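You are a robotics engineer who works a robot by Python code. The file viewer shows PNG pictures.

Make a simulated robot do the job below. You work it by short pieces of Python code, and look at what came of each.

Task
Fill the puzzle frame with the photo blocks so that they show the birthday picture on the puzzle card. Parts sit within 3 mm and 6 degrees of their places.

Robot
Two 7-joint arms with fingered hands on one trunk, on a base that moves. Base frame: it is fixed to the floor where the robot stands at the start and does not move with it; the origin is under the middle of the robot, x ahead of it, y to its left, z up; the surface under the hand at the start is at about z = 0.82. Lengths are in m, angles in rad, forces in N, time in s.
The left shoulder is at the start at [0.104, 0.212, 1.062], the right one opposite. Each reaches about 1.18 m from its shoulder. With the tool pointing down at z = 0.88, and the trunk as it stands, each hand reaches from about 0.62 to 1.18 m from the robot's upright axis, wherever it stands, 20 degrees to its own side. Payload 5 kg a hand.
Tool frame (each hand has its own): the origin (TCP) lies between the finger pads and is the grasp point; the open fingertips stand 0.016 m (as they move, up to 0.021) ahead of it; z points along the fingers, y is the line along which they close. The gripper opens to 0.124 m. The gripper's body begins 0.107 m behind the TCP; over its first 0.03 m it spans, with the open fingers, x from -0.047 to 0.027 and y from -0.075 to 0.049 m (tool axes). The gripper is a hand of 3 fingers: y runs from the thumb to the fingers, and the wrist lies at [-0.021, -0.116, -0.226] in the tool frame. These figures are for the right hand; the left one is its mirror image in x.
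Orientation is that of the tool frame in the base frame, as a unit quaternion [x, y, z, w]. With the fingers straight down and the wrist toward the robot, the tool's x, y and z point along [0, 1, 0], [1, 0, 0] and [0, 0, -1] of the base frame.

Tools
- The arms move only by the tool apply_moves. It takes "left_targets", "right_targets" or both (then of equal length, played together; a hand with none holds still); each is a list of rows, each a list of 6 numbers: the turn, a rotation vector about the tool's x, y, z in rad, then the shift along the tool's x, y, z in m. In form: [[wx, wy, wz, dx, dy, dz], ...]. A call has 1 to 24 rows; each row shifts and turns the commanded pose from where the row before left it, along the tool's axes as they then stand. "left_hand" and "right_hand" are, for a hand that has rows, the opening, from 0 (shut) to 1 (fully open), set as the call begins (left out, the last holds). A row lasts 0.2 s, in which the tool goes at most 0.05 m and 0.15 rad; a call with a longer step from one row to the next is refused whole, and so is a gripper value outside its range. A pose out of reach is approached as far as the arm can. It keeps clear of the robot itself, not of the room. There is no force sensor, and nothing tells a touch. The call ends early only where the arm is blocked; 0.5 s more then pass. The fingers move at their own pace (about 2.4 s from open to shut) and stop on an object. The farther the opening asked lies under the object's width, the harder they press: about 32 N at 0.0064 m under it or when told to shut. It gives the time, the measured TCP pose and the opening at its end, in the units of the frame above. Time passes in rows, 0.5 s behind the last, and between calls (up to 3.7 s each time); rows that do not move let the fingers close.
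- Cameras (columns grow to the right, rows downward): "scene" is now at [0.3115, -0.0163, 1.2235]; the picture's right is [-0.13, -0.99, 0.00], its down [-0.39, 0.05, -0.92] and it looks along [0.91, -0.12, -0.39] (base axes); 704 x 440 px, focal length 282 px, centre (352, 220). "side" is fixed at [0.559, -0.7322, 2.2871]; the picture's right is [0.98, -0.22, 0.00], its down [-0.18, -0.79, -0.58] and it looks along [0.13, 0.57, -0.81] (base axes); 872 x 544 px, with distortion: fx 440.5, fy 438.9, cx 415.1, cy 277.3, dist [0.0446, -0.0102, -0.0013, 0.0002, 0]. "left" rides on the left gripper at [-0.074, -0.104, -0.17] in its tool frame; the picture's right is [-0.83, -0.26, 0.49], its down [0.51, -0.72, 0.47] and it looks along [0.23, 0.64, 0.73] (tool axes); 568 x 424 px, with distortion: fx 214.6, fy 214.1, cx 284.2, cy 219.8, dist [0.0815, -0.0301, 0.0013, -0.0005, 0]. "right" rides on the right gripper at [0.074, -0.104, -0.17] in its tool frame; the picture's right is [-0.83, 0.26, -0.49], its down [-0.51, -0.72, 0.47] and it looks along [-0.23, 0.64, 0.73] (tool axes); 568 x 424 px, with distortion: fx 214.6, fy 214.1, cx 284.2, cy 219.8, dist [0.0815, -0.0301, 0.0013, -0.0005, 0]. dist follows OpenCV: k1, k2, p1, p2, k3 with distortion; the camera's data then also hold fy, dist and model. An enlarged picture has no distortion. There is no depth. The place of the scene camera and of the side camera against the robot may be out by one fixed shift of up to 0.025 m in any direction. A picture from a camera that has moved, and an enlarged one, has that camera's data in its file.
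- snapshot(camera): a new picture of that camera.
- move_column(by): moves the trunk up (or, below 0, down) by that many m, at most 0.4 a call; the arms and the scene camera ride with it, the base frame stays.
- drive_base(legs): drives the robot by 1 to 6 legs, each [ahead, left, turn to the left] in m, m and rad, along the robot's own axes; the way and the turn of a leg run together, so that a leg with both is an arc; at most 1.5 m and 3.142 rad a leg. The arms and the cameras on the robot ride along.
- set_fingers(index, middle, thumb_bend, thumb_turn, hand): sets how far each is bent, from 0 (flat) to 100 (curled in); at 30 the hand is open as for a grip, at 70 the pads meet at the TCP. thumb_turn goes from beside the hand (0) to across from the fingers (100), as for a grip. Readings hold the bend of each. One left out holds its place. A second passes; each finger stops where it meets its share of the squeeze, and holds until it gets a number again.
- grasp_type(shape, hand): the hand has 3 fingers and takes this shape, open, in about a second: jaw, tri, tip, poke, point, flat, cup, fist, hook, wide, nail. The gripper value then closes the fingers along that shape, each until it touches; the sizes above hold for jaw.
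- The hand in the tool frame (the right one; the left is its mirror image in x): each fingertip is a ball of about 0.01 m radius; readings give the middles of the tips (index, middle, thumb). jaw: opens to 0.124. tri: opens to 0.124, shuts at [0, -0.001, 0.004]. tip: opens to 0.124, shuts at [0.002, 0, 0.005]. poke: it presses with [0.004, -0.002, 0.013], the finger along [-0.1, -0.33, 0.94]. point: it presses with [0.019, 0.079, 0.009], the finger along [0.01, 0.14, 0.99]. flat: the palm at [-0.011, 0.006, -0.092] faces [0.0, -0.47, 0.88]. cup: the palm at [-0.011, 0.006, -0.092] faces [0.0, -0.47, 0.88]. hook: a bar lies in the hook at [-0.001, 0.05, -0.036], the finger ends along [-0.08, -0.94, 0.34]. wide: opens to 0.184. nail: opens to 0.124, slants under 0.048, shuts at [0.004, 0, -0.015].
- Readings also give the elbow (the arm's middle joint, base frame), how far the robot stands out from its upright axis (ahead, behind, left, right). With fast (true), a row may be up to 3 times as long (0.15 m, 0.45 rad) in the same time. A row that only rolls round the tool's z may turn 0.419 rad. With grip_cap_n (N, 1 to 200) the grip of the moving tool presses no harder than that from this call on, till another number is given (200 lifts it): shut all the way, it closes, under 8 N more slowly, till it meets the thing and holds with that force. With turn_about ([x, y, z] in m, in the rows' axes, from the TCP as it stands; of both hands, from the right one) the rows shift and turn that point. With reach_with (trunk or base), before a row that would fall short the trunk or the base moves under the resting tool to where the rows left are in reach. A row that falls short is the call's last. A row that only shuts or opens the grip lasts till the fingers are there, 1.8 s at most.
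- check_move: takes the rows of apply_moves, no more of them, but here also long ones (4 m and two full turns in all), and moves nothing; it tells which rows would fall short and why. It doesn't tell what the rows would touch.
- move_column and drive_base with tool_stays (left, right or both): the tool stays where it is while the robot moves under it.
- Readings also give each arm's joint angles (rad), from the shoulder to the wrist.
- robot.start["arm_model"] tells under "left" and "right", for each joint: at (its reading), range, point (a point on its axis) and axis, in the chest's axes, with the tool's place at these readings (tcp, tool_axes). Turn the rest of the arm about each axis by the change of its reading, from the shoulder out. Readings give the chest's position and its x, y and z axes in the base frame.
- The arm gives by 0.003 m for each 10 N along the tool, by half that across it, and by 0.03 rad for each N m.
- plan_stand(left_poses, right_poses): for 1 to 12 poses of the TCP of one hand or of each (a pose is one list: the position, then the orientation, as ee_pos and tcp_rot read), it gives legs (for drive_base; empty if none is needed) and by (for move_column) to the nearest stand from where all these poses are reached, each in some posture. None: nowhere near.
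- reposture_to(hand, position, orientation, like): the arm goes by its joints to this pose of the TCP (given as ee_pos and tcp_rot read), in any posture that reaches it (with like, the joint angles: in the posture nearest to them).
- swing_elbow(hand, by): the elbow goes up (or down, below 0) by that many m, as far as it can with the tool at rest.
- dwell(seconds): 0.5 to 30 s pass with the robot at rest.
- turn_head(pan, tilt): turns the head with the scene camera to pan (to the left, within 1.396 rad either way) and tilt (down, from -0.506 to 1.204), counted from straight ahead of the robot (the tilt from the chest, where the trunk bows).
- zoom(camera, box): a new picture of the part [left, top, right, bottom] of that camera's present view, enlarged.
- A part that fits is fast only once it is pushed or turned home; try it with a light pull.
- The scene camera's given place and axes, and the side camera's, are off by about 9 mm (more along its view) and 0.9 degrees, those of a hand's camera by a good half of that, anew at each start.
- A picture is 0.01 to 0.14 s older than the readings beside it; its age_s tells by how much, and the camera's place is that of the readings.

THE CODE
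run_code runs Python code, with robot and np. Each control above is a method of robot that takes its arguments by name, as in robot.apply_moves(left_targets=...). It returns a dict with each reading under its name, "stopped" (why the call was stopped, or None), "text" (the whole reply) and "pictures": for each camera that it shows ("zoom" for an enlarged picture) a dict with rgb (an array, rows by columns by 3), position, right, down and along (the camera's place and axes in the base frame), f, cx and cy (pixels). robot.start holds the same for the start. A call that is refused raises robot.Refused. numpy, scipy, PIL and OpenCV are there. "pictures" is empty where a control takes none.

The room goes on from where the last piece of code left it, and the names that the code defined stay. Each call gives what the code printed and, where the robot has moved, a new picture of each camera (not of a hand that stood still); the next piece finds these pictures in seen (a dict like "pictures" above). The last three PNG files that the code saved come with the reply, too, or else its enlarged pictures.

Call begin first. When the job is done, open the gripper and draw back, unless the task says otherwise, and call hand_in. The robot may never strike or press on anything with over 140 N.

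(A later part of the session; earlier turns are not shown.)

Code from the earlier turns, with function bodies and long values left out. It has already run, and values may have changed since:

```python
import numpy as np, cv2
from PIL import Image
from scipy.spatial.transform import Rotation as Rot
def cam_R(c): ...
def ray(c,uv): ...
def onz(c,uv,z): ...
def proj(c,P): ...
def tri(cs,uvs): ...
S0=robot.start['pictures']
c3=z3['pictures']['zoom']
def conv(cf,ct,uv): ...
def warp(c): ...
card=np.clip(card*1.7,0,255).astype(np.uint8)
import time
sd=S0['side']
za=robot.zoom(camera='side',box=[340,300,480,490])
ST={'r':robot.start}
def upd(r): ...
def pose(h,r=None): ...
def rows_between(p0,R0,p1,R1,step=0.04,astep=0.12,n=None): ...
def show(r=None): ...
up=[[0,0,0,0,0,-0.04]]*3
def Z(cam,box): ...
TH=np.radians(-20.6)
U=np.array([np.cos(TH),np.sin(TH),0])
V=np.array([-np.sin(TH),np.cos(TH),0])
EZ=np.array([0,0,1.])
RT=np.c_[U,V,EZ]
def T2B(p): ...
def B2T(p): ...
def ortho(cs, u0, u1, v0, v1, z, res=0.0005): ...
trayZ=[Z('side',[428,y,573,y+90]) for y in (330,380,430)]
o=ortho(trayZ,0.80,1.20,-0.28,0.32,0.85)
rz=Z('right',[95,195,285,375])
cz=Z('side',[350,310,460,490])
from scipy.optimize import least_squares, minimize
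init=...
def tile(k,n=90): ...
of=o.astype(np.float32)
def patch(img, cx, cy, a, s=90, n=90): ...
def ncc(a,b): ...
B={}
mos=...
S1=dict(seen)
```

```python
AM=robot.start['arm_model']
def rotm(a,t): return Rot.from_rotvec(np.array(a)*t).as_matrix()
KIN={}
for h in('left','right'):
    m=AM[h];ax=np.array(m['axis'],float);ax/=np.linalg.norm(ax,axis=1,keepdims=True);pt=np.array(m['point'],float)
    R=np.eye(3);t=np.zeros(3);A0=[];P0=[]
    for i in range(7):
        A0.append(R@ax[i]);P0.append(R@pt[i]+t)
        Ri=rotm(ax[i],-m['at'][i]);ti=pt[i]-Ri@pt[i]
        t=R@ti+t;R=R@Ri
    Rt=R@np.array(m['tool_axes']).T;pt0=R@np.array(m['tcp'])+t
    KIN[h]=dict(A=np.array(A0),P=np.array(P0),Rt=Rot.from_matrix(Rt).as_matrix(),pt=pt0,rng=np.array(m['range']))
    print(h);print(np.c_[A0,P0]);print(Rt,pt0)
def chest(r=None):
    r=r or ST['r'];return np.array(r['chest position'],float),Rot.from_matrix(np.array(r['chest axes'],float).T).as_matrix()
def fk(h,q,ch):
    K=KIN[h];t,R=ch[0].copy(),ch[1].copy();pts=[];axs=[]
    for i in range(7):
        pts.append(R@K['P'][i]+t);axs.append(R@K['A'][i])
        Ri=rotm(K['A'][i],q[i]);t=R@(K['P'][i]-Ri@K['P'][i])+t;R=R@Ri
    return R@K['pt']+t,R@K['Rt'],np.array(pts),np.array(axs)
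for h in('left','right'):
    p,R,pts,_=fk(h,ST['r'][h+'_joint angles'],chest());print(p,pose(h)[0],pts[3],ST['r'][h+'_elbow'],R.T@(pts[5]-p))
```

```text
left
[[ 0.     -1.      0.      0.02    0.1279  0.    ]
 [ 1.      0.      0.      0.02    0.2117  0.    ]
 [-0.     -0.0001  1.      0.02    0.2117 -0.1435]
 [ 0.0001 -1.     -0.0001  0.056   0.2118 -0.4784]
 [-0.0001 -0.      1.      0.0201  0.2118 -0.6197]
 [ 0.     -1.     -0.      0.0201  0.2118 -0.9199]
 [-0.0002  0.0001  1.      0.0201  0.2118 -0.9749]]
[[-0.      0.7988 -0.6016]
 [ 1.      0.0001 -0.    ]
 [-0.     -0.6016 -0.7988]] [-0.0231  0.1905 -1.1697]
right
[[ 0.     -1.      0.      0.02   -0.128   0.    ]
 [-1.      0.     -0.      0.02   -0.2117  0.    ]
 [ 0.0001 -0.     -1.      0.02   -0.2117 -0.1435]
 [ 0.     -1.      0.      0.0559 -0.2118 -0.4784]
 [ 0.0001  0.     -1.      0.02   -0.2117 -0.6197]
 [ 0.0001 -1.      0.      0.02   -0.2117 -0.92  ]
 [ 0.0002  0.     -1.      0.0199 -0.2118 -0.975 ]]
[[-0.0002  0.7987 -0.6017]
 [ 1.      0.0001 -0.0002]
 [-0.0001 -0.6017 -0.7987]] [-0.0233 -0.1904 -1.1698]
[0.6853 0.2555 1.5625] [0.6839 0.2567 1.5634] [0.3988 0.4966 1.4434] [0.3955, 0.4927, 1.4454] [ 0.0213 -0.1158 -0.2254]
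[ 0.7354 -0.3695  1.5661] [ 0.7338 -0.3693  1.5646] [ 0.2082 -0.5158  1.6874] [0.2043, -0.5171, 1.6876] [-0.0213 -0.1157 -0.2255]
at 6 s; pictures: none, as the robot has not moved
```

```python
def wrap(a): return (a+np.pi)%(2*np.pi)-np.pi
def Rpsi(psi):
    a=psi+TH
    return np.array([[-np.sin(a),np.cos(a),0],[np.cos(a),np.sin(a),0],[0,0,-1.]]).T
def psi_of(R):
    return wrap(np.arctan2(R[1,1],R[0,1])-TH)
EO=np.array([0.036,0,-0.4784]);FO=np.array([-0.036,0,-0.4416])
def ik_all(h,p,R,ch,n=72):
    K=KIN[h];sg=-1 if h=='right' else 1
    S=np.array([0.02,sg*0.2117,0]);W0=S+EO+FO
    pc=ch[1].T@(p-ch[0]);Rc=ch[1].T@R
    Rall=Rc@K['Rt'].T
    W=pc-Rall@(K['pt']-W0);d=W-S;L=np.linalg.norm(d)
    a,b=np.linalg.norm(EO),np.linalg.norm(FO)
    cs=(L*L-a*a-b*b)/(2*a*b)
    if abs(cs)>1: return np.zeros((0,7))
    q4=np.arccos(cs)+np.arctan2(.036,.4784)+np.arctan2(.036,.4416)
    R4=rotm([0,-1,0],q4);w0=EO+R4@FO
    R0=Rot.align_vectors([d/L],[w0/L])[0]
    Rs=Rot.from_rotvec(np.linspace(0,2*np.pi,n,endpoint=False)[:,None]*(d/L))*R0
    e=Rs.as_euler('YXZ')
    ew=((Rs*Rot.from_matrix(R4)).inv()*Rot.from_matrix(Rall)).as_euler('ZYZ')
    out=[]
    for es in (e,np.c_[e[:,0]+np.pi,np.pi-e[:,1],e[:,2]+np.pi]):
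        for w in (ew,np.c_[ew[:,0]+np.pi,-ew[:,1],ew[:,2]+np.pi]):
            out.append(wrap(np.c_[-es[:,0],sg*es[:,1],sg*es[:,2],np.full(n,q4),sg*w[:,0],-w[:,1],sg*w[:,2]]))
    Q=np.vstack(out)
    return Q[jmargin(h,Q)>-0.01]
def jmargin(h,Q):
    rg=KIN[h]['rng'];return np.minimum(Q-rg[:,0],rg[:,1]-Q).min(-1)
def sew(h,Q,ch):
    Q=np.atleast_2d(Q);sg=-1 if h=='right' else 1
    S=np.array([0.02,sg*0.2117,0])
    Rs=Rot.from_euler('YXZ',np.c_[-Q[:,0],sg*Q[:,1],sg*Q[:,2]])
    R4=Rs*Rot.from_rotvec(Q[:,3:4]*np.array([0,-1,0]))
    E=S+Rs.apply(EO);W=E+R4.apply(FO);F0=E+R4.apply([-0.036,0,0])
    ax=(R4*Rot.from_rotvec(Q[:,4:5]*np.array([0,0,sg]))).apply([0,1,0])
    f=lambda X:X@ch[1].T+ch[0]
    return f(np.tile(S,(len(Q),1))),f(E),f(F0),f(W),ax@ch[1].T
def arm_spheres(h,Q,ch):
    S,E,F0,W,ax=sew(h,Q,ch);C=[];r=[]
    for s in (.3,.55,.8): C.append(S+s*(E-S));r.append(.07)
    C.append(E);r.append(.09)
    for s,rr in ((.2,.07),(.4,.085),(.5,.09),(.6,.088),(.7,.075),(.8,.058),(.9,.055)): C.append(F0+s*(W-F0));r.append(rr)
    for s in(-.025,.025):C.append(W+s*ax);r.append(.06)
    return np.stack(C,1),np.array(r)
def hand_spheres(h,p,R):
    m=1 if h=='right' else -1
    L=np.array([[-.018,-.075,-.17,.05],[-.01,-.035,-.125,.05],[-.005,.01,-.095,.045],[.074,-.104,-.17,.03],[.04,-.1,-.18,.025],[0,.045,-.05,.028],[0,-.055,-.06,.025],[0,.04,-.01,.022],[0,-.04,-.01,.016]])
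    L[:,0]*=m
    return p+L[:,:3]@R.T,L[:,3]
def overlay(c,r):
    im=c['rgb'].copy()
    for h in('left','right'):
        C,rr=arm_spheres(h,np.array(r[h+'_joint angles']),chest(r));C2,r2=hand_spheres(h,*pose(h,r))
        for P,ra in zip(np.r_[C[0],C2],np.r_[rr,r2]):
            d=(P-c['position'])@c['along']
            if d>0.15:
                uv=proj(c,P)[0];cv2.circle(im,(int(uv[0]),int(uv[1])),int(ra*c['f']/d),(255,0,0),1)
    return im
Image.fromarray(np.vstack([overlay(za['pictures']['zoom'],robot.start),overlay(S1['side'],ST['r'])])).save('ov.png')
Q=ik_all('right',*pose('right'),chest());q=np.array(ST['r']['right_joint angles']);print(Q[np.argmin(abs(Q-q).sum(1))],q)
Q=ik_all('left',*pose('left'),chest());q=np.array(ST['r']['left_joint angles']);print(Q[np.argmin(abs(Q-q).sum(1))],q)
```

```text
[-0.2718  2.4051  0.6998  1.3837  2.0564 -1.1498  0.3852] [-0.278  2.405  0.709  1.377  2.051 -1.154  0.386]
[ 1.8816  0.6902 -0.7619  1.594   1.153  -2.0097  0.6488] [ 1.881  0.689 -0.764  1.593  1.152 -2.005  0.648]
at 6 s; pictures: ov.png
```

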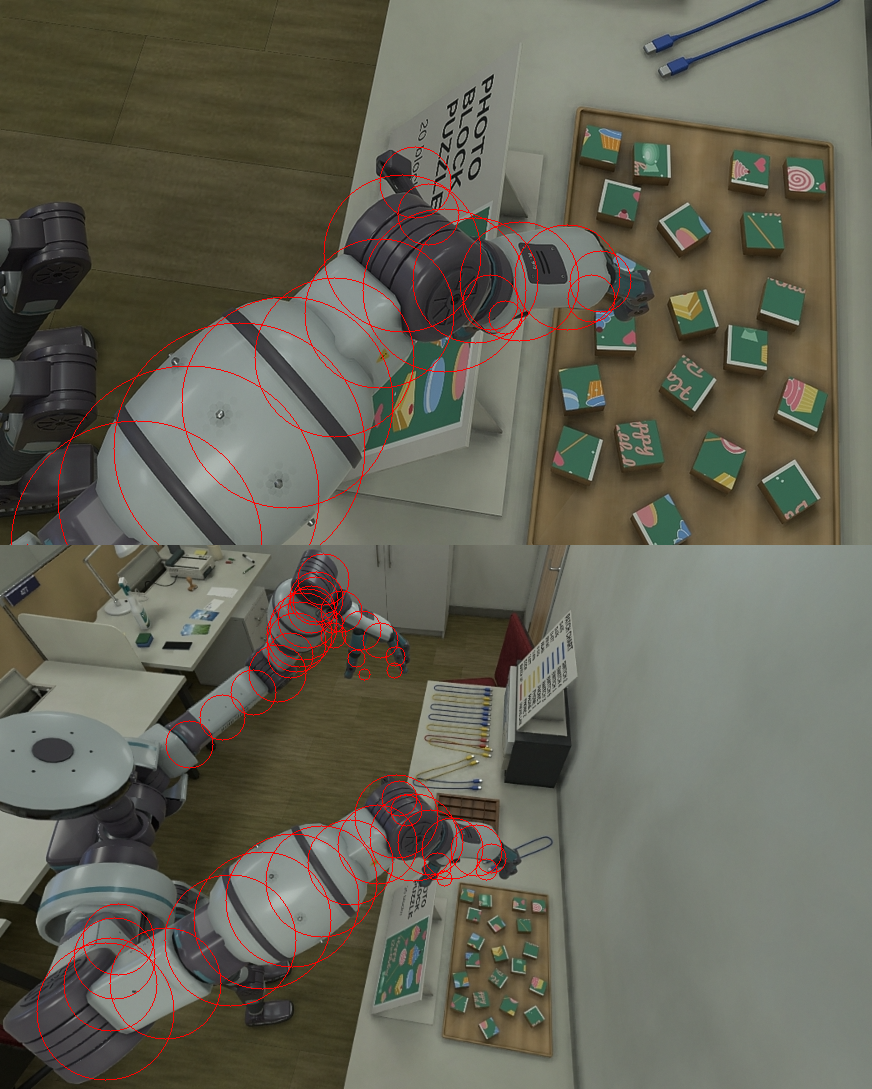

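```python
def segd(P,a,b):
    a=np.array(a);b=np.array(b);t=np.clip(((P-a)@(b-a))/((b-a)@(b-a)),0,1);return np.linalg.norm(P-a-t[...,None]*(b-a),axis=-1)
CARDV=(-0.20,0.225)
def obst(C):
    T=C@RT;u,v,z=T[...,0],T[...,1],T[...,2];uz=np.stack([u,z],-1)
    d2=np.minimum(segd(uz,(0.6,0.82),(0.762,1.10)),segd(uz,(0.78,0.82),(0.762,1.10)))
    ins=(z<1.1)&(u>0.6+(z-.82)*.162/.28)&(u<0.78-(z-.82)*.018/.28);d2=np.where(ins,0,d2)
    dv=np.maximum(0,np.maximum(CARDV[0]-v,v-CARDV[1]));dc=np.hypot(d2,dv)
    dw=1.215-u
    db=np.sqrt(np.maximum(0,.98-u)**2+np.maximum(0,.81-v)**2+np.maximum(0,z-1.09)**2)
    db2=np.sqrt(np.maximum(0,1.0-u)**2+np.maximum(0,.84-v)**2+np.maximum(0,z-1.35)**2)
    return np.minimum(np.minimum(dc,dw),np.minimum(db,db2))
def clear_arm(h,Q,ch):
    C,r=arm_spheres(h,Q,ch)
    d=np.minimum(obst(C),np.where((C@U)>0.45,C[...,2]-0.86,1))-r
    return d.min(1)
def clear_hand(h,p,R):
    C,r=hand_spheres(h,p,R);return (obst(C)-r).min()
def selfok(h,Q,ch):
    C,r=arm_spheres(h,Q,ch);L=(C-ch[0])@ch[1]
    dh=np.linalg.norm(L-np.array([0.08,0,0.27]),axis=-1)-0.17-r
    dt=segd(L,(0,0,0),(0,0,-0.6))-0.14-r
    return np.minimum(dh,dt)[:,1:].min(1)
def best(h,p,R,ch,jm=0.08,n=48):
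    Q=ik_all(h,p,R,ch,n)
    Q=Q[(jmargin(h,Q)>jm)&(Q[:,3]>0.45)]
    if len(Q)==0: return -1,None
    Q=Q[selfok(h,Q,ch)>0]
    if len(Q)==0: return -1,None
    c=clear_arm(h,Q,ch);i=np.argmax(c)
    return min(c[i],clear_hand(h,p,R)),Q[i]
CH={0:(0.09,1.077,.649),.15:(0.065,1.214,.519),.3:(0.004,1.371,.179)}
def mkchest(u,v,hd,hh):
    x,z,t=CH[hh];Rz=rotm([0,0,1],TH+hd)
    return T2B([u,v,0])+Rz@np.array([x,0,z]),Rz@rotm([0,1,0],t)
cell0={(r,c):np.array([0.837+(2-r)*.0485,0.596+(1.5-c)*.0465]) for r in range(5) for c in range(4)}
def table(h,ch,verbose=False):
    tot=[]
    for k in sorted(B):
        row=[]
        for j in (0,1,2,-1):
            cp,_=best(h,T2B([*B[k][:2],0.84]),Rpsi(B[k][2]+j*np.pi/2),ch)
            cq,_=best(h,T2B([*cell0[k],0.85]),Rpsi(j*np.pi/2),ch)
            row.append((cp,cq))
        row=np.array(row);tot.append(row)
        if verbose: print(k,B[k][:2].round(2),' | '.join('%4d:%5.0f %5.0f'%(np.degrees(wrap(B[k][2]+j*np.pi/2)),a*1e3,b*1e3) for j,(a,b) in zip((0,1,2,-1),row)))
    return np.array(tot)
t0=time.time()
for h,u,v,hd,hh in [('right',.25,.35,0,.3),('left',.25,.0,0,.3),('right',.25,.35,0,.15)]:
    print(h,u,v,hd,hh);table(h,mkchest(u,v,hd,hh),True)
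print(time.time()-t0)
```

```text
right 0.25 0.35 0 0.3
(0, 0) [0.89 0.17]   82:   10   109 |  172:   47    81 |  -97:   38 -1000 |   -7:  -55 -1000
(0, 1) [0.9  0.01]  -83:    8   142 |    6:  -52   118 |   96:   40 -1000 | -173:   52 -1000
(0, 2) [ 0.96 -0.19] -145:   90   142 |  -55:   35   104 |   34:   29 -1000 |  124:-1000 -1000
(0, 3) [0.97 0.14] -139:   84   104 |  -49:   27    83 |   40:   10 -1000 |  130:   87   116
(1, 0) [ 1.11 -0.05]  162:-1000   125 | -107:  -27   109 |  -17:   35 -1000 |   72:-1000 -1000
(1, 1) [0.87 0.24]   83:  -15   143 |  173:   22   112 |  -96:   36 -1000 |   -6:  -53 -1000
(1, 2) [ 0.87 -0.06]  -74:  -32   143 |   15:  -60    97 |  105:   26    91 | -164:   21    97
(1, 3) [0.91 0.07]   67:    2   123 |  157:   63    69 | -112:   47   118 |  -22:  -51   136
(2, 0) [ 0.87 -0.13] -101:   28   143 |  -11:  -57   142 |   78:  -11 -1000 |  168:   21 -1000
(2, 1) [1.12 0.23]  -86:   -2   144 |    3:   23   106 |   93:-1000    85 | -176:-1000 -1000
(2, 2) [ 1.02 -0.12]  -20:   48   144 |   69:   65    88 |  159:-1000   142 | -110:   59   120
(2, 3) [0.99 0.04]  110:   89   126 | -159:   62    55 |  -69:   34   144 |   20:   36   154
(3, 0) [ 0.98 -0.04] -121:   82   143 |  -31:   30   143 |   58:   58    65 |  148:   56 -1000
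(3, 1) [ 0.93 -0.11]   14:   -6   144 |  104:   67   103 | -165:   87   119 |  -75:   35 -1000
(3, 2) [1.07 0.15]  -84:   54   146 |    5:   45    81 |   95:   52   145 | -174:-1000   130
(3, 3) [1.05 0.23]   -3:   48   131 |   86:   84    44 |  176:-1000   145 |  -93:   52   155
(4, 0) [ 1.1  -0.14]  -53:   64   144 |   36:   55   145 |  126:-1000   102 | -143:-1000 -1000
(4, 1) [1.09 0.07]   78:   61   145 |  168:-1000   122 | -101:    2   143 |  -11:   52    81
(4, 2) [0.93 0.22] -176:   82   146 |  -86:   41    78 |    3:  -26   144 |   93:   47   132
(4, 3) [1.05 0.01]   -1:   55   139 |   88:   70    38 |  178:-1000   143 |  -91:   58   154
left 0.25 0.0 0 0.3
(0, 0) [0.89 0.17]   82:    9    99 |  172:   47    81 |  -97:   57 -1000 |   -7:  -54 -1000
(0, 1) [0.9  0.01]  -83:   18   144 |    6:  -55   125 |   96:   42 -1000 | -173:   52    19
(0, 2) [ 0.96 -0.19] -145:-1000   153 |  -55:   44   145 |   34:   12   104 |  124:-1000    61
(0, 3) [0.97 0.14] -139:   78   155 |  -49:   53   145 |   40:   25   105 |  130:   87   106
(1, 0) [ 1.11 -0.05]  162:-1000   118 | -107:-1000   109 |  -17:   35    40 |   72:   37    17
(1, 1) [0.87 0.24]   83:  -15   153 |  173:   22   146 |  -96:   54    87 |   -6:  -30    46
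(1, 2) [ 0.87 -0.06]  -74:  -30   155 |   15:  -56   145 |  105:   28   133 | -164:   21    78
(1, 3) [0.91 0.07]   67:   -5   154 |  157:   63   131 | -112:   68   152 |  -22:  -32   121
(2, 0) [ 0.87 -0.13] -101:   20   146 |  -11:  -60   146 |   78:   -6    50 |  168:   21    62
(2, 1) [1.12 0.23]  -86:-1000   155 |    3:   23   148 |   93:  -14    93 | -176:-1000    84
(2, 2) [ 1.02 -0.12]  -20:   51   154 |   69:   50   149 |  159:-1000   138 | -110:   72   109
(2, 3) [0.99 0.04]  110:   78   154 | -159:   46   119 |  -69:   65   153 |   20:   26   141
(3, 0) [ 0.98 -0.04] -121:   90   155 |  -31:   40   148 |   58:   45    82 |  148:-1000   109
(3, 1) [ 0.93 -0.11]   14:  -27   154 |  104:   43   149 | -165:   77   116 |  -75:   38   127
(3, 2) [1.07 0.15]  -84:   77   155 |    5:   58   150 |   95:   34   153 | -174:-1000   142
(3, 3) [1.05 0.23]   -3:   84   155 |   86:   66   120 |  176:-1000   152 |  -93:   74   154
(4, 0) [ 1.1  -0.14]  -53:   64   155 |   36:   55   151 |  126:-1000   123 | -143:-1000   143
(4, 1) [1.09 0.07]   78:   44   155 |  168:-1000   151 | -101:   21   149 |  -11:   54   151
(4, 2) [0.93 0.22] -176:   82   155 |  -86:   99   152 |    3:  -20   155 |   93:   40   155
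(4, 3) [1.05 0.01]   -1:   55   155 |   88:   65   127 |  178:-1000   155 |  -91:   80   155
right 0.25 0.35 0 0.15
(0, 0) [0.89 0.17]   82:   10    53 |  172:   47    81 |  -97:   34 -1000 |   -7:  -60 -1000
(0, 1) [0.9  0.01]  -83:    3    77 |    6:  -53   105 |   96:   40    40 | -173:   49 -1000
(0, 2) [ 0.96 -0.19] -145:   96    94 |  -55:   17    96 |   34:   36    47 |  124:   90    31
(0, 3) [0.97 0.14] -139:   84    77 |  -49:   21    90 |   40:   16    68 |  130:   84    44
(1, 0) [ 1.11 -0.05]  162:-1000    53 | -107:  -27   106 |  -17:   35    33 |   72:   53 -1000
(1, 1) [0.87 0.24]   83:  -15    77 |  173:   22    95 |  -96:   39    50 |   -6:  -57 -1000
(1, 2) [ 0.87 -0.06]  -74:  -32    90 |   15:  -60    82 |  105:   26    68 | -164:   21    34
(1, 3) [0.91 0.07]   67:    2    72 |  157:   54    72 | -112:   43    92 |  -22:  -53    51
(2, 0) [ 0.87 -0.13] -101:   14    50 |  -11:  -57    99 |   78:  -11    29 |  168:   21 -1000
(2, 1) [1.12 0.23]  -86:   -2    74 |    3:   23    84 |   93:    7    63 | -176:-1000 -1000
(2, 2) [ 1.02 -0.12]  -20:   29    62 |   69:   92    71 |  159:   19    85 | -110:   59    36
(2, 3) [0.99 0.04]  110:   62    70 | -159:   54    54 |  -69:   29   110 |   20:   21    54
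(3, 0) [ 0.98 -0.04] -121:   56    44 |  -31:   16    93 |   58:   69    32 |  148:   60 -1000
(3, 1) [ 0.93 -0.11]   14:   -9    67 |  104:   89    76 | -165:   59    46 |  -75:   20 -1000
(3, 2) [1.07 0.15]  -84:   54    62 |    5:   42    60 |   95:   55    99 | -174:  -33    36
(3, 3) [1.05 0.23]   -3:   46    72 |   86:   85    42 |  176:  -22   105 |  -93:   52    54
(4, 0) [ 1.1  -0.14]  -53:   61    37 |   36:   55    89 |  126:-1000    35 | -143:  -39 -1000
(4, 1) [1.09 0.07]   78:   64    55 |  168:  -55    71 | -101:    2    52 |  -11:   49 -1000
(4, 2) [0.93 0.22] -176:   82    65 |  -86:   48    54 |    3:  -28   108 |   93:   44    35
(4, 3) [1.05 0.01]   -1:   29    76 |   88:   67    35 |  178:  -15    98 |  -91:   58    51
1.43821382522583
at 6 s; pictures: none, as the robot has not moved
```

```python
res=[]
for hh in (.15,.3):
  for u in (.2,.26):
    for v in (-.15,-.05,.05,.15,.25):
      for hd in (-.5,-.25,0,.25):
        t=table('left',mkchest(u,v,hd,hh))
        m=np.minimum(t[:,:,0],t[:,:,1]);bb=m.max(1)
        res.append((round(bb.min(),3),round(np.minimum(bb,.08).mean(),4),int((m>0.035).sum()),hh,u,v,hd))
res.sort(key=lambda x:-x[1])
for x in res[:25]:print(x)
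```

```text
(np.float64(0.021), np.float64(0.0622), 41, 0.15, 0.26, -0.15, -0.5)
(np.float64(0.021), np.float64(0.0622), 39, 0.3, 0.26, -0.05, -0.25)
(np.float64(0.021), np.float64(0.0621), 40, 0.3, 0.26, -0.05, -0.5)
(np.float64(0.021), np.float64(0.0621), 40, 0.3, 0.26, 0.05, -0.5)
(np.float64(0.021), np.float64(0.0621), 39, 0.3, 0.26, 0.15, -0.5)
(np.float64(0.021), np.float64(0.062), 40, 0.15, 0.2, -0.05, -0.5)
(np.float64(0.021), np.float64(0.062), 40, 0.15, 0.2, 0.05, -0.5)
(np.float64(0.021), np.float64(0.062), 40, 0.15, 0.26, -0.15, -0.25)
(np.float64(0.021), np.float64(0.062), 40, 0.15, 0.26, -0.05, -0.25)
(np.float64(0.021), np.float64(0.062), 40, 0.15, 0.26, 0.05, -0.25)
(np.float64(0.021), np.float64(0.0619), 40, 0.15, 0.26, -0.05, -0.5)
(np.float64(0.021), np.float64(0.0619), 39, 0.15, 0.26, 0.05, -0.5)
(np.float64(0.021), np.float64(0.0618), 39, 0.3, 0.2, 0.05, -0.5)
(np.float64(0.021), np.float64(0.0618), 39, 0.3, 0.26, 0.05, -0.25)
(np.float64(0.021), np.float64(0.0617), 38, 0.15, 0.2, 0.15, -0.5)
(np.float64(0.021), np.float64(0.0612), 40, 0.15, 0.2, 0.05, -0.25)
(np.float64(0.021), np.float64(0.0611), 40, 0.15, 0.26, -0.05, 0)
(np.float64(0.018), np.float64(0.061), 38, 0.15, 0.2, -0.15, -0.5)
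(np.float64(0.021), np.float64(0.061), 39, 0.15, 0.26, 0.05, 0)
(np.float64(0.018), np.float64(0.061), 38, 0.3, 0.2, -0.05, -0.5)
(np.float64(0.021), np.float64(0.0608), 39, 0.15, 0.2, -0.05, -0.25)
(np.float64(0.021), np.float64(0.0607), 34, 0.15, 0.26, 0.15, -0.5)
(np.float64(0.021), np.float64(0.0606), 37, 0.15, 0.26, -0.15, 0)
(np.float64(0.021), np.float64(0.0604), 34, 0.15, 0.26, 0.15, -0.25)
(np.float64(0.018), np.float64(0.0601), 37, 0.3, 0.26, -0.05, 0)
at 6 s; pictures: none, as the robot has not moved
```

```python
ims=[]
for pan,tilt in((-1.39,0.6),(-0.9,0.9),(0.9,0.6)):
    r=upd(robot.turn_head(pan=pan,tilt=tilt));ims.append(r['pictures']['scene']['rgb'])
Image.fromarray(np.vstack(ims)).save('look.png')
r=upd(robot.turn_head(pan=0.0,tilt=0.6))
```

```text
Traceback (most recent call last):
  File "code12", line 4, in <module>
    r=upd(robot.turn_head(pan=pan,tilt=tilt));ims.append(r['pictures']['scene']['rgb'])
                                                         ~~~~~~~~~~~~~^^^^^^^^^
KeyError: 'scene'
at 8 s; pictures: scene, right, left, side
```

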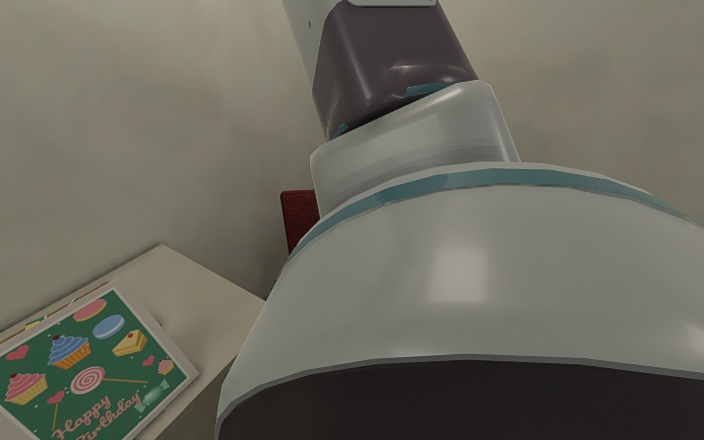

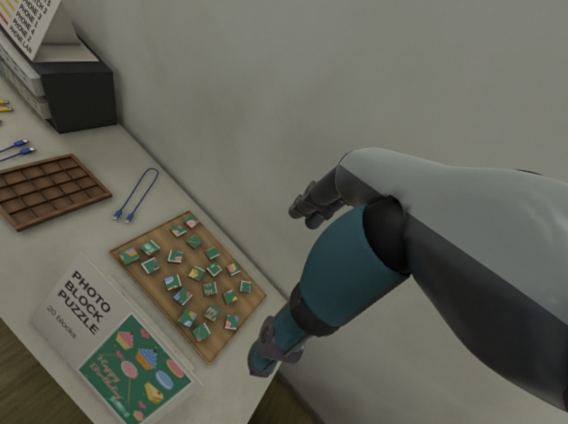

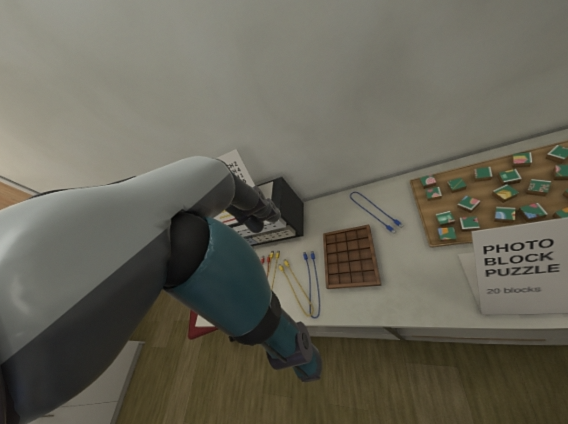

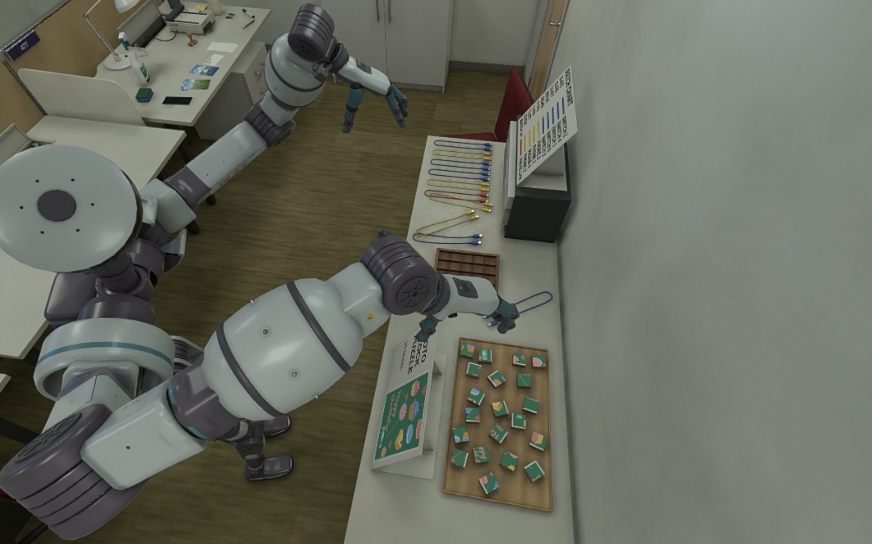

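```python
show()
def snap(cam): 
    r=robot.snapshot(camera=cam);return r['pictures'][cam]
cs=[]
for pan,tilt in((-0.8,0.9),(-0.8,0.2)):
    r=upd(robot.turn_head(pan=pan,tilt=tilt));cs.append(snap('scene'))
Image.fromarray(np.vstack([c['rgb'] for c in cs])).save('look.png')
r=upd(robot.turn_head(pan=0.0,tilt=0.6));show()
print(B2T(onz(S1['scene'],[(535,294),(615,439)],0.82)))
print(B2T(onz(sd,[(250,478),(292,466),(290,424),(0,500),(40,492),(100,396)],0.02)))
```

```text
stopped None
time_s 8.1
left_ee_pos [0.6799, 0.2558, 1.5632]
left_tcp_rot [0.708, 0.706, 0.001, 0.001]
left_grip_width 0.1237
left_shape jaw
left_bend [30.0, 30.0, 30.0, 97.0]
left_fingertips [[-0.0083, 0.0713, 0.0044], [0.0168, 0.0714, 0.0048], [0.0, -0.0716, 0.0017]]
left_joint angles [1.88, 0.691, -0.764, 1.597, 1.154, -2.005, 0.649]
left_elbow [0.3931, 0.4971, 1.4448]
right_ee_pos [0.7303, -0.3694, 1.5668]
right_tcp_rot [0.706, 0.708, 0.0, 0.0]
right_grip_width 0.1238
right_shape jaw
right_bend [30.0, 30.0, 30.0, 97.0]
right_fingertips [[0.009, 0.0707, 0.0032], [-0.016, 0.072, 0.0051], [0.0005, -0.0715, 0.0029]]
right_joint angles [-0.279, 2.405, 0.709, 1.377, 2.051, -1.154, 0.384]
right_elbow [0.2046, -0.5166, 1.6872]
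trunk travel left (down, up) [-0.55, 0.013]
robot x, y, heading [-0.0032, -0.0024, -0.003]
stands out [0.826, 0.26, 0.595, 0.609]
chest position [-0.0037, 0.0007, 1.3697]
chest axes [[0.9846, 0.0, -0.1746], [0.0, 1.0, 0.0], [0.1746, 0.0, 0.9846]]
head pan, tilt [-1.388, 0.6]
stopped None
time_s 12.4
left_ee_pos [0.6799, 0.2558, 1.5637]
left_tcp_rot [0.708, 0.706, 0.001, 0.001]
left_grip_width 0.1237
left_shape jaw
left_bend [30.0, 30.0, 30.0, 97.0]
left_fingertips [[-0.0083, 0.0713, 0.0044], [0.0168, 0.0714, 0.0048], [0.0, -0.0716, 0.0017]]
left_joint angles [1.881, 0.691, -0.764, 1.597, 1.154, -2.005, 0.649]
left_elbow [0.3911, 0.4962, 1.4453]
right_ee_pos [0.7303, -0.3695, 1.5672]
right_tcp_rot [0.706, 0.708, 0.0, 0.0]
right_grip_width 0.1238
right_shape jaw
right_bend [30.0, 30.0, 30.0, 97.0]
right_fingertips [[0.009, 0.0707, 0.0032], [-0.016, 0.072, 0.0051], [0.0005, -0.0715, 0.0029]]
right_joint angles [-0.278, 2.405, 0.709, 1.377, 2.051, -1.154, 0.384]
right_elbow [0.2023, -0.5152, 1.6875]
trunk travel left (down, up) [-0.55, 0.013]
robot x, y, heading [-0.0032, -0.0024, -0.003]
stands out [0.826, 0.26, 0.595, 0.609]
chest position [-0.0034, 0.0007, 1.3697]
chest axes [[0.9846, 0.0, -0.1747], [0.0, 1.0, 0.0], [0.1747, 0.0, 0.9846]]
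head pan, tilt [-0.002, 0.599]
[[ 1.2597 -0.4671  0.82  ]
 [ 0.7081 -0.4624  0.82  ]]
[[-0.0542 -0.1519  0.02  ]
 [ 0.1251 -0.0749  0.02  ]
 [ 0.0538  0.1166  0.02  ]
 [-1.1318 -0.3814  0.02  ]
 [-0.9775 -0.3289  0.02  ]
 [-0.9642  0.129   0.02  ]]
at 12 s; pictures: scene, side, look.png
```

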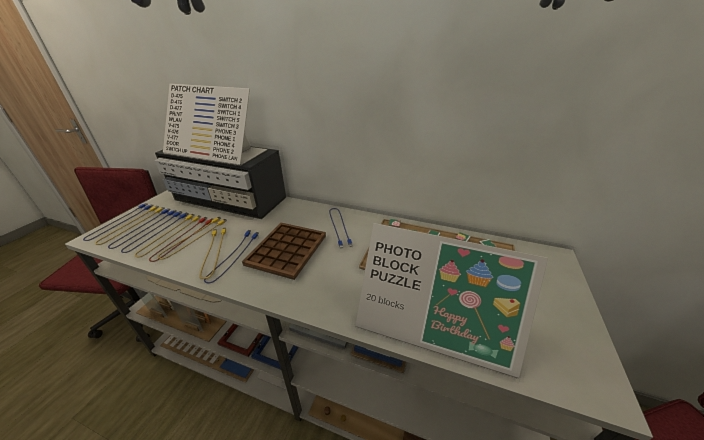

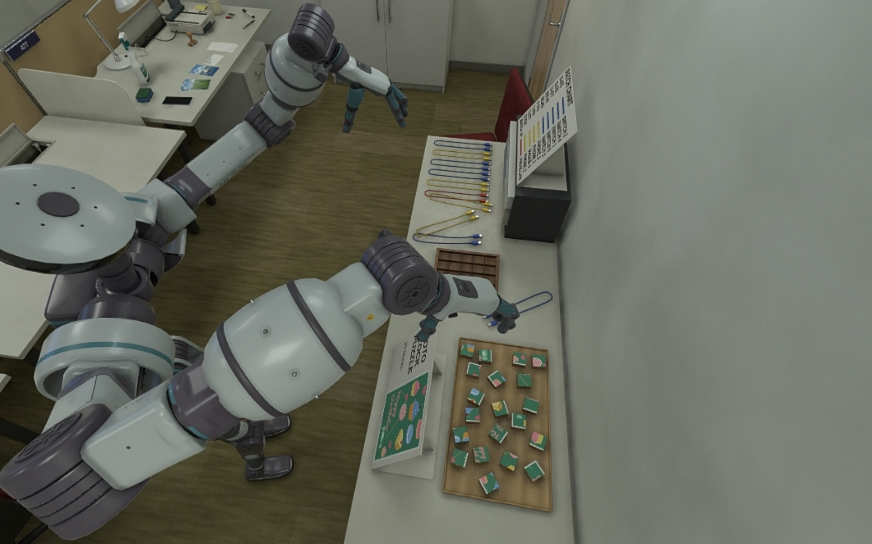

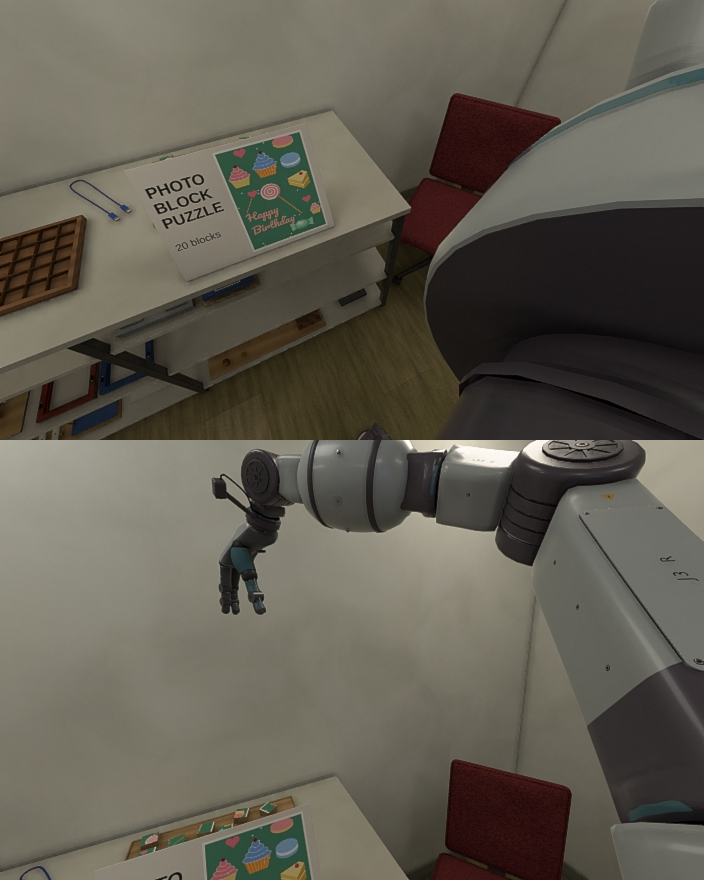

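```python
def onu(c,uv,u):
    d=B2T(ray(c,uv));p=B2T(c['position']);return p+d*((u-p[0])/d[:,0])[:,None]
print('corner',onu(cs[1],[(520,300),(532,170)],1.22));print('chair',B2T(onz(cs[0],[(403,240),(430,254),(420,180)],0.45)))
def allspheres(h,q,ch):
    p,R,_,_=fk(h,q,ch);C,r=arm_spheres(h,q,ch);C2,r2=hand_spheres(h,p,R);return p,np.r_[C[0],C2],np.r_[r,r2]
q0=np.array(ST['r']['right_joint angles'])
wps=[q0,np.array([-0.4,1.6,0.4,1.6,1.4,-0.8,0.3]),np.array([-0.5,0.9,0.2,1.3,0.8,-0.5,0.2]),np.array([-0.35,0.3,0.0,0.7,0.3,-0.4,0.0])]
for a_,b_ in zip(wps[:-1],wps[1:]):
    for s in np.linspace(0,1,5):
        p,C,rr=allspheres('right',a_+s*(b_-a_),chest());T=B2T(C)
        print(B2T(p),'umax',round((T[:,0]+rr).max(),2),'umin',round((T[:,0]-rr).min(),2),'vmin',round((T[:,1]-rr).min(),2),'zmin',round((T[:,2]-rr).min(),2))
    print()
```

```text
corner [[ 1.22   -1.7331  0.7163]
 [ 1.22   -1.6903  1.5417]]
chair [[ 0.6836 -0.5378  0.45  ]
 [ 0.5711 -0.605   0.45  ]
 [ 0.9767 -0.8242  0.45  ]]
[ 0.8136 -0.0881  1.5674] umax 0.88 umin 0.1 vmin -0.5 zmin 1.39
[ 0.8619 -0.2101  1.4646] umax 0.93 umin 0.11 vmin -0.57 zmin 1.37
[ 0.8774 -0.3159  1.3409] umax 0.95 umin 0.1 vmin -0.63 zmin 1.33
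[ 0.861  -0.3977  1.2048] umax 0.93 umin 0.09 vmin -0.68 zmin 1.19
[ 0.8162 -0.4498  1.0657] umax 0.89 umin 0.08 vmin -0.71 zmin 1.05

[ 0.8162 -0.4498  1.0657] umax 0.89 umin 0.08 vmin -0.71 zmin 1.05
[ 0.7792 -0.5429  0.9525] umax 0.85 umin 0.07 vmin -0.73 zmin 0.94
[ 0.7088 -0.6172  0.8311] umax 0.79 umin 0.05 vmin -0.74 zmin 0.82
[ 0.6084 -0.6655  0.709 ] umax 0.69 umin 0.03 vmin -0.75 zmin 0.69
[ 0.4834 -0.6831  0.5937] umax 0.57 umin -0.01 vmin -0.74 zmin 0.57

[ 0.4834 -0.6831  0.5937] umax 0.57 umin -0.01 vmin -0.74 zmin 0.57
[ 0.3624 -0.6974  0.496 ] umax 0.45 umin -0.05 vmin -0.74 zmin 0.47
[ 0.2288 -0.6723  0.4077] umax 0.33 umin -0.08 vmin -0.71 zmin 0.38
[ 0.0917 -0.6111  0.3365] umax 0.2 umin -0.11 vmin -0.65 zmin 0.3
[-0.0414 -0.5207  0.2879] umax 0.12 umin -0.14 vmin -0.56 zmin 0.24
at 12 s; pictures: none, as the robot has not moved
```

```python
rng=np.random.default_rng(0)
qp=np.array([-0.35,0.25,0.0,0.7,0.3,-0.4,0.0])
def segcost(a_,b_):
    worst=1;ps=[]
    for s in np.linspace(0,1,7):
        p,C,rr=allspheres('right',a_+s*(b_-a_),chest());T=B2T(C);ps.append(p)
        d=np.hypot(np.maximum(0,0.56-T[:,0]),np.maximum(0,T[:,2]-1.1))-rr
        worst=min(worst,d.min(),(T[:,1]-rr).min()+1.3,(T[:,0]-rr).min()+0.5)
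    ps=np.array(ps);dev=segd(ps,ps[0],ps[-1]).max()
    return worst,dev
bst=None
for i in range(400):
    w1=q0+(qp-q0)/3+rng.normal(0,.35,7)*[1,1,1,1,.3,.3,.1];w2=q0+(qp-q0)*2/3+rng.normal(0,.35,7)*[1,1,1,1,.3,.3,.1]
    if bst is not None and i>100: w1=bst[1]+rng.normal(0,.1,7);w2=bst[2]+rng.normal(0,.1,7)
    if min(jmargin('right',w1),jmargin('right',w2))<.2 or min(w1[3],w2[3])<.7: continue
    cc=[segcost(q0,w1),segcost(w1,w2),segcost(w2,qp)]
    sc=min(min(c[0] for c in cc),.22)-max(0,max(c[1] for c in cc)-.1)
    if bst is None or sc>bst[0]:bst=(sc,w1,w2,cc)
print(bst)
for w in (bst[1],bst[2],qp):print(B2T(fk('right',w,chest())[0]))
```

```text
(np.float64(-0.05), array([-0.6156,  1.7775,  0.4921,  1.038 ,  1.6463, -1.1143, -0.038 ]), array([-0.4208,  0.9184,  0.559 ,  0.8472,  0.7234, -0.613 ,  0.3431]), [(np.float64(-0.022), np.float64(0.09914001483692157)), (np.float64(-0.05), np.float64(0.09692898225645824)), (np.float64(0.04617567727335839), np.float64(0.0891039765604206))])
[ 0.8038 -0.6908  1.1007]
[ 0.441  -0.973   0.6928]
[-0.0656 -0.4732  0.2777]
at 12 s; pictures: none, as the robot has not moved
```

```python
r=upd(robot.drive_base(legs=[[0,0,float(TH-0.25)]]));show()
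q0=np.array(ST['r']['right_joint angles'])
bst=None
for i in range(500):
    w1=q0+(qp-q0)/3+rng.normal(0,.35,7)*[1,1,1,1,.3,.3,.1];w2=q0+(qp-q0)*2/3+rng.normal(0,.35,7)*[1,1,1,1,.3,.3,.1]
    if bst is not None and i>100: w1=bst[1]+rng.normal(0,.1,7);w2=bst[2]+rng.normal(0,.1,7)
    if min(jmargin('right',w1),jmargin('right',w2))<.2 or min(w1[3],w2[3])<.7: continue
    cc=[segcost(q0,w1),segcost(w1,w2),segcost(w2,qp)]
    sc=min(min(c[0] for c in cc),.22)-max(0,max(c[1] for c in cc)-.1)
    if bst is None or sc>bst[0]:bst=(sc,w1,w2,cc)
print(bst)
for w in (bst[1],bst[2],qp):print(B2T(fk('right',w,chest())[0]))
```

```text
stopped None
time_s 14.7
left_ee_pos [0.7043, -0.1822, 1.5638]
left_tcp_rot [0.888, 0.46, 0.001, 0.001]
left_grip_width 0.1237
left_shape jaw
left_bend [30.0, 30.0, 30.0, 97.0]
left_fingertips [[-0.0083, 0.0713, 0.0044], [0.0168, 0.0714, 0.0048], [0.0, -0.0716, 0.0017]]
left_joint angles [1.881, 0.691, -0.764, 1.595, 1.152, -2.005, 0.648]
left_elbow [0.6052, 0.1803, 1.447]
right_ee_pos [0.3851, -0.721, 1.5683]
right_tcp_rot [0.887, 0.461, 0.0, 0.001]
right_grip_width 0.1238
right_shape jaw
right_bend [30.0, 30.0, 30.0, 97.0]
right_fingertips [[0.009, 0.0707, 0.0032], [-0.016, 0.072, 0.0051], [0.0005, -0.0715, 0.0029]]
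right_joint angles [-0.278, 2.405, 0.709, 1.377, 2.051, -1.154, 0.384]
right_elbow [-0.1333, -0.538, 1.6867]
trunk travel left (down, up) [-0.55, 0.014]
robot x, y, heading [-0.003, -0.0002, -0.619]
stands out [0.826, 0.26, 0.596, 0.608]
chest position [-0.0021, 0.0029, 1.3709]
chest axes [[0.8046, -0.5674, -0.1752], [0.5762, 0.8173, -0.0007], [0.1436, -0.1004, 0.9845]]
head pan, tilt [-0.002, 0.599]
(np.float64(0.14050080648376878), array([-0.1865,  1.7183,  0.5304,  1.4425,  1.4794, -1.1019,  0.2715]), array([-0.2359,  0.9256,  0.2015,  1.2448,  1.0331, -0.8112, -0.023 ]), [(np.float64(0.21621927480645461), np.float64(0.05339741680257393)), (np.float64(0.16824947375480967), np.float64(0.09431980018834858)), (np.float64(0.14050080648376878), np.float64(0.0962638980403418))])
[ 0.4161 -0.8985  1.3   ]
[ 0.1183 -0.8478  0.6481]
[-0.3269 -0.3491  0.2793]
at 15 s; pictures: scene, right, left, side
```

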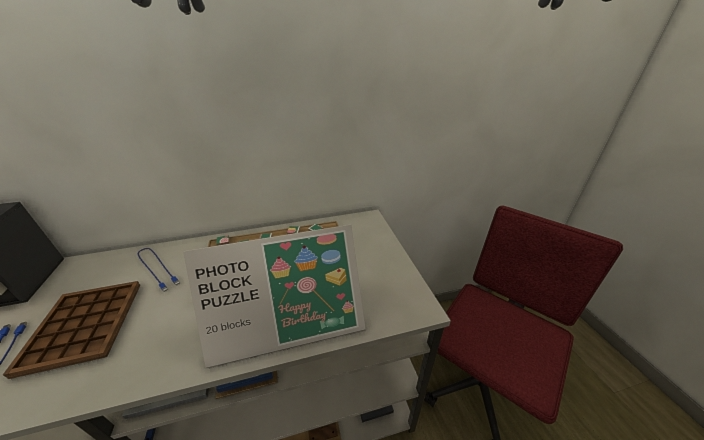

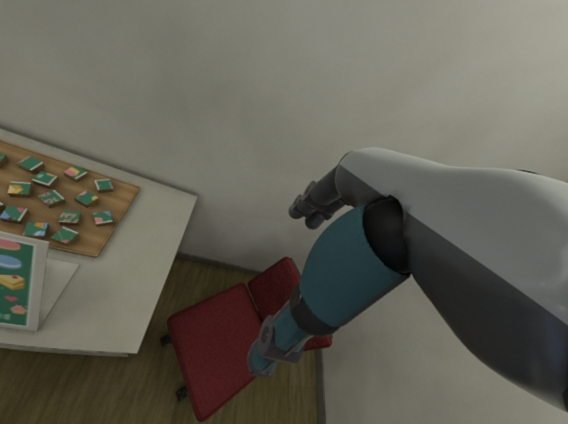

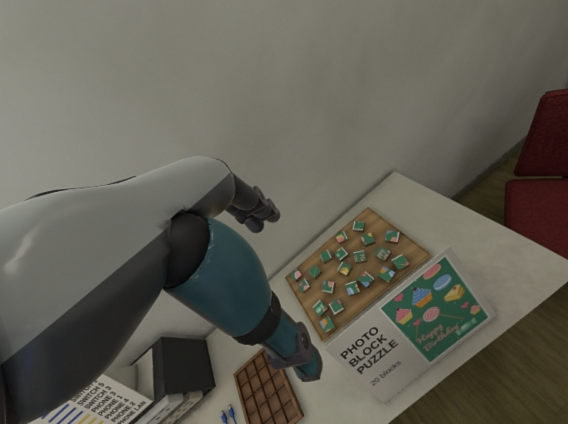

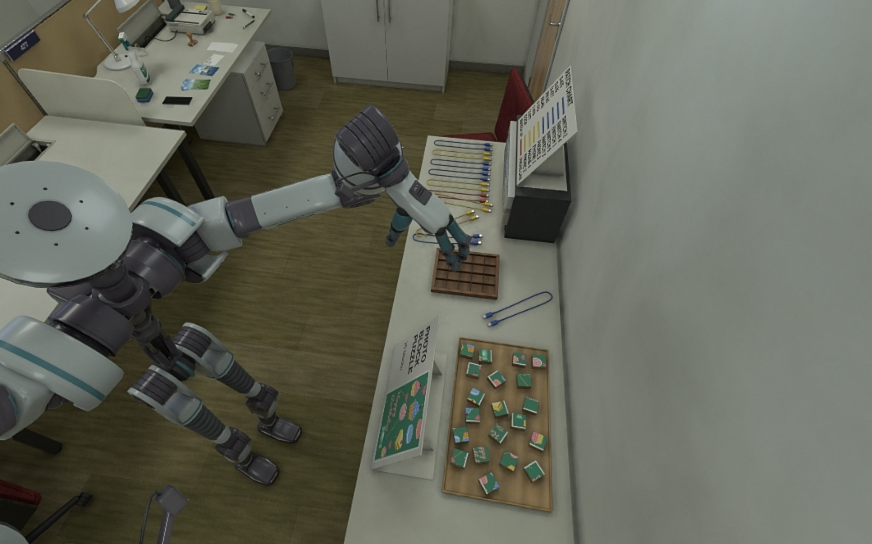

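```python
print('chair',B2T(onz(seen['scene'],[(555,421),(438,355),(572,335)],0.47)))
def repost(h,q):
    p,R,_,_=fk(h,q,chest())
    return upd(robot.reposture_to(hand=h,position=[float(x) for x in p],orientation=[float(x) for x in Rot.from_matrix(R).as_quat()],like=[float(x) for x in q]))
r=repost('right',bst[1]);print(r['right_joint angles'],r['time_s'],r['chest position'])
```

```text
chair [[ 0.3706 -0.7827  0.47  ]
 [ 0.6706 -0.5245  0.47  ]
 [ 0.6074 -1.11    0.47  ]]
[-0.154, 1.726, 0.49, 1.445, 1.489, -1.093, 0.272] 17.8 [-0.0023, 0.0022, 1.3706]
at 18 s; pictures: scene, right, side
```

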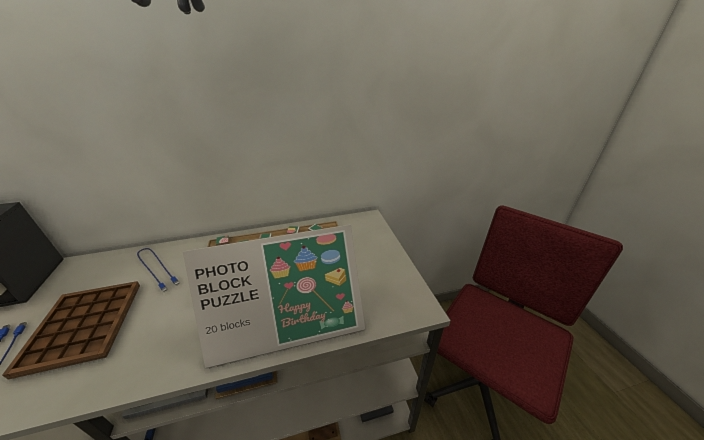

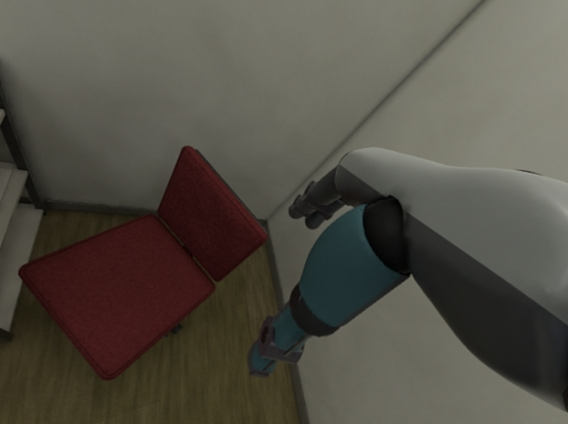

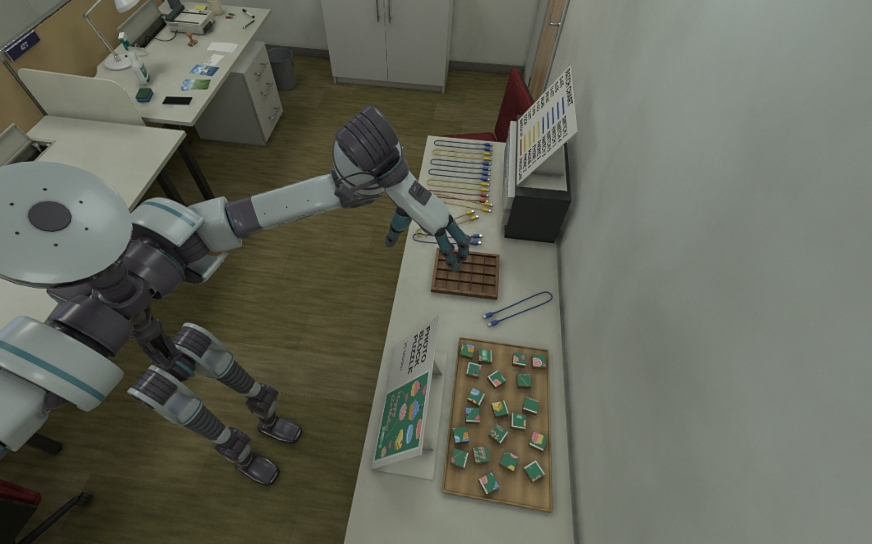

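```python
r=repost('right',bst[2]);print(r['right_joint angles'],r['time_s'])
qp=np.array([-0.45,0.28,0.0,1.05,0.3,-0.4,0.0])
r=repost('right',qp);print(r['right_joint angles'],r['time_s'],B2T(r['right_ee_pos']))
x,y,hd=r['robot x, y, heading'];tgt=T2B([0.25,0.02,0]);d=rotm([0,0,1],-hd)@(tgt-np.array([x,y,0]));print(d)
r=upd(robot.drive_base(legs=[[float(d[0]),float(d[1]),0.0]]));show()
```

```text
[-0.239, 0.929, 0.197, 1.246, 1.038, -0.805, -0.019] 21.1
[-0.454, 0.276, 0.007, 1.045, 0.298, -0.396, -0.003] 24.0 [-0.2036 -0.3749  0.3124]
[0.2389 0.0855 0.    ]
stopped None
time_s 26.5
left_ee_pos [0.9438, -0.2508, 1.5653]
left_tcp_rot [0.888, 0.459, 0.001, 0.001]
left_grip_width 0.1237
left_shape jaw
left_bend [30.0, 30.0, 30.0, 97.0]
left_fingertips [[-0.0083, 0.0713, 0.0044], [0.0168, 0.0714, 0.0048], [0.0, -0.0716, 0.0017]]
left_joint angles [1.876, 0.691, -0.766, 1.595, 1.152, -2.004, 0.648]
left_elbow [0.8511, 0.1116, 1.4441]
right_ee_pos [-0.0796, -0.3472, 0.3113]
right_tcp_rot [0.878, 0.377, -0.164, -0.247]
right_grip_width 0.1239
right_shape jaw
right_bend [30.0, 30.0, 30.0, 97.0]
right_fingertips [[0.009, 0.0707, 0.0032], [-0.016, 0.072, 0.0051], [0.0005, -0.0715, 0.0029]]
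right_joint angles [-0.454, 0.276, 0.005, 1.045, 0.298, -0.398, -0.003]
right_elbow [-0.1383, -0.2148, 0.9743]
trunk travel left (down, up) [-0.551, 0.012]
robot x, y, heading [0.2432, -0.0673, -0.618]
stands out [0.774, 0.309, 0.595, 0.479]
chest position [0.2374, -0.0638, 1.3718]
chest axes [[0.8046, -0.5691, -0.1694], [0.5775, 0.8164, 0.0001], [0.1383, -0.0979, 0.9855]]
head pan, tilt [-0.002, 0.599]
at 26 s; pictures: scene, right, left, side
```

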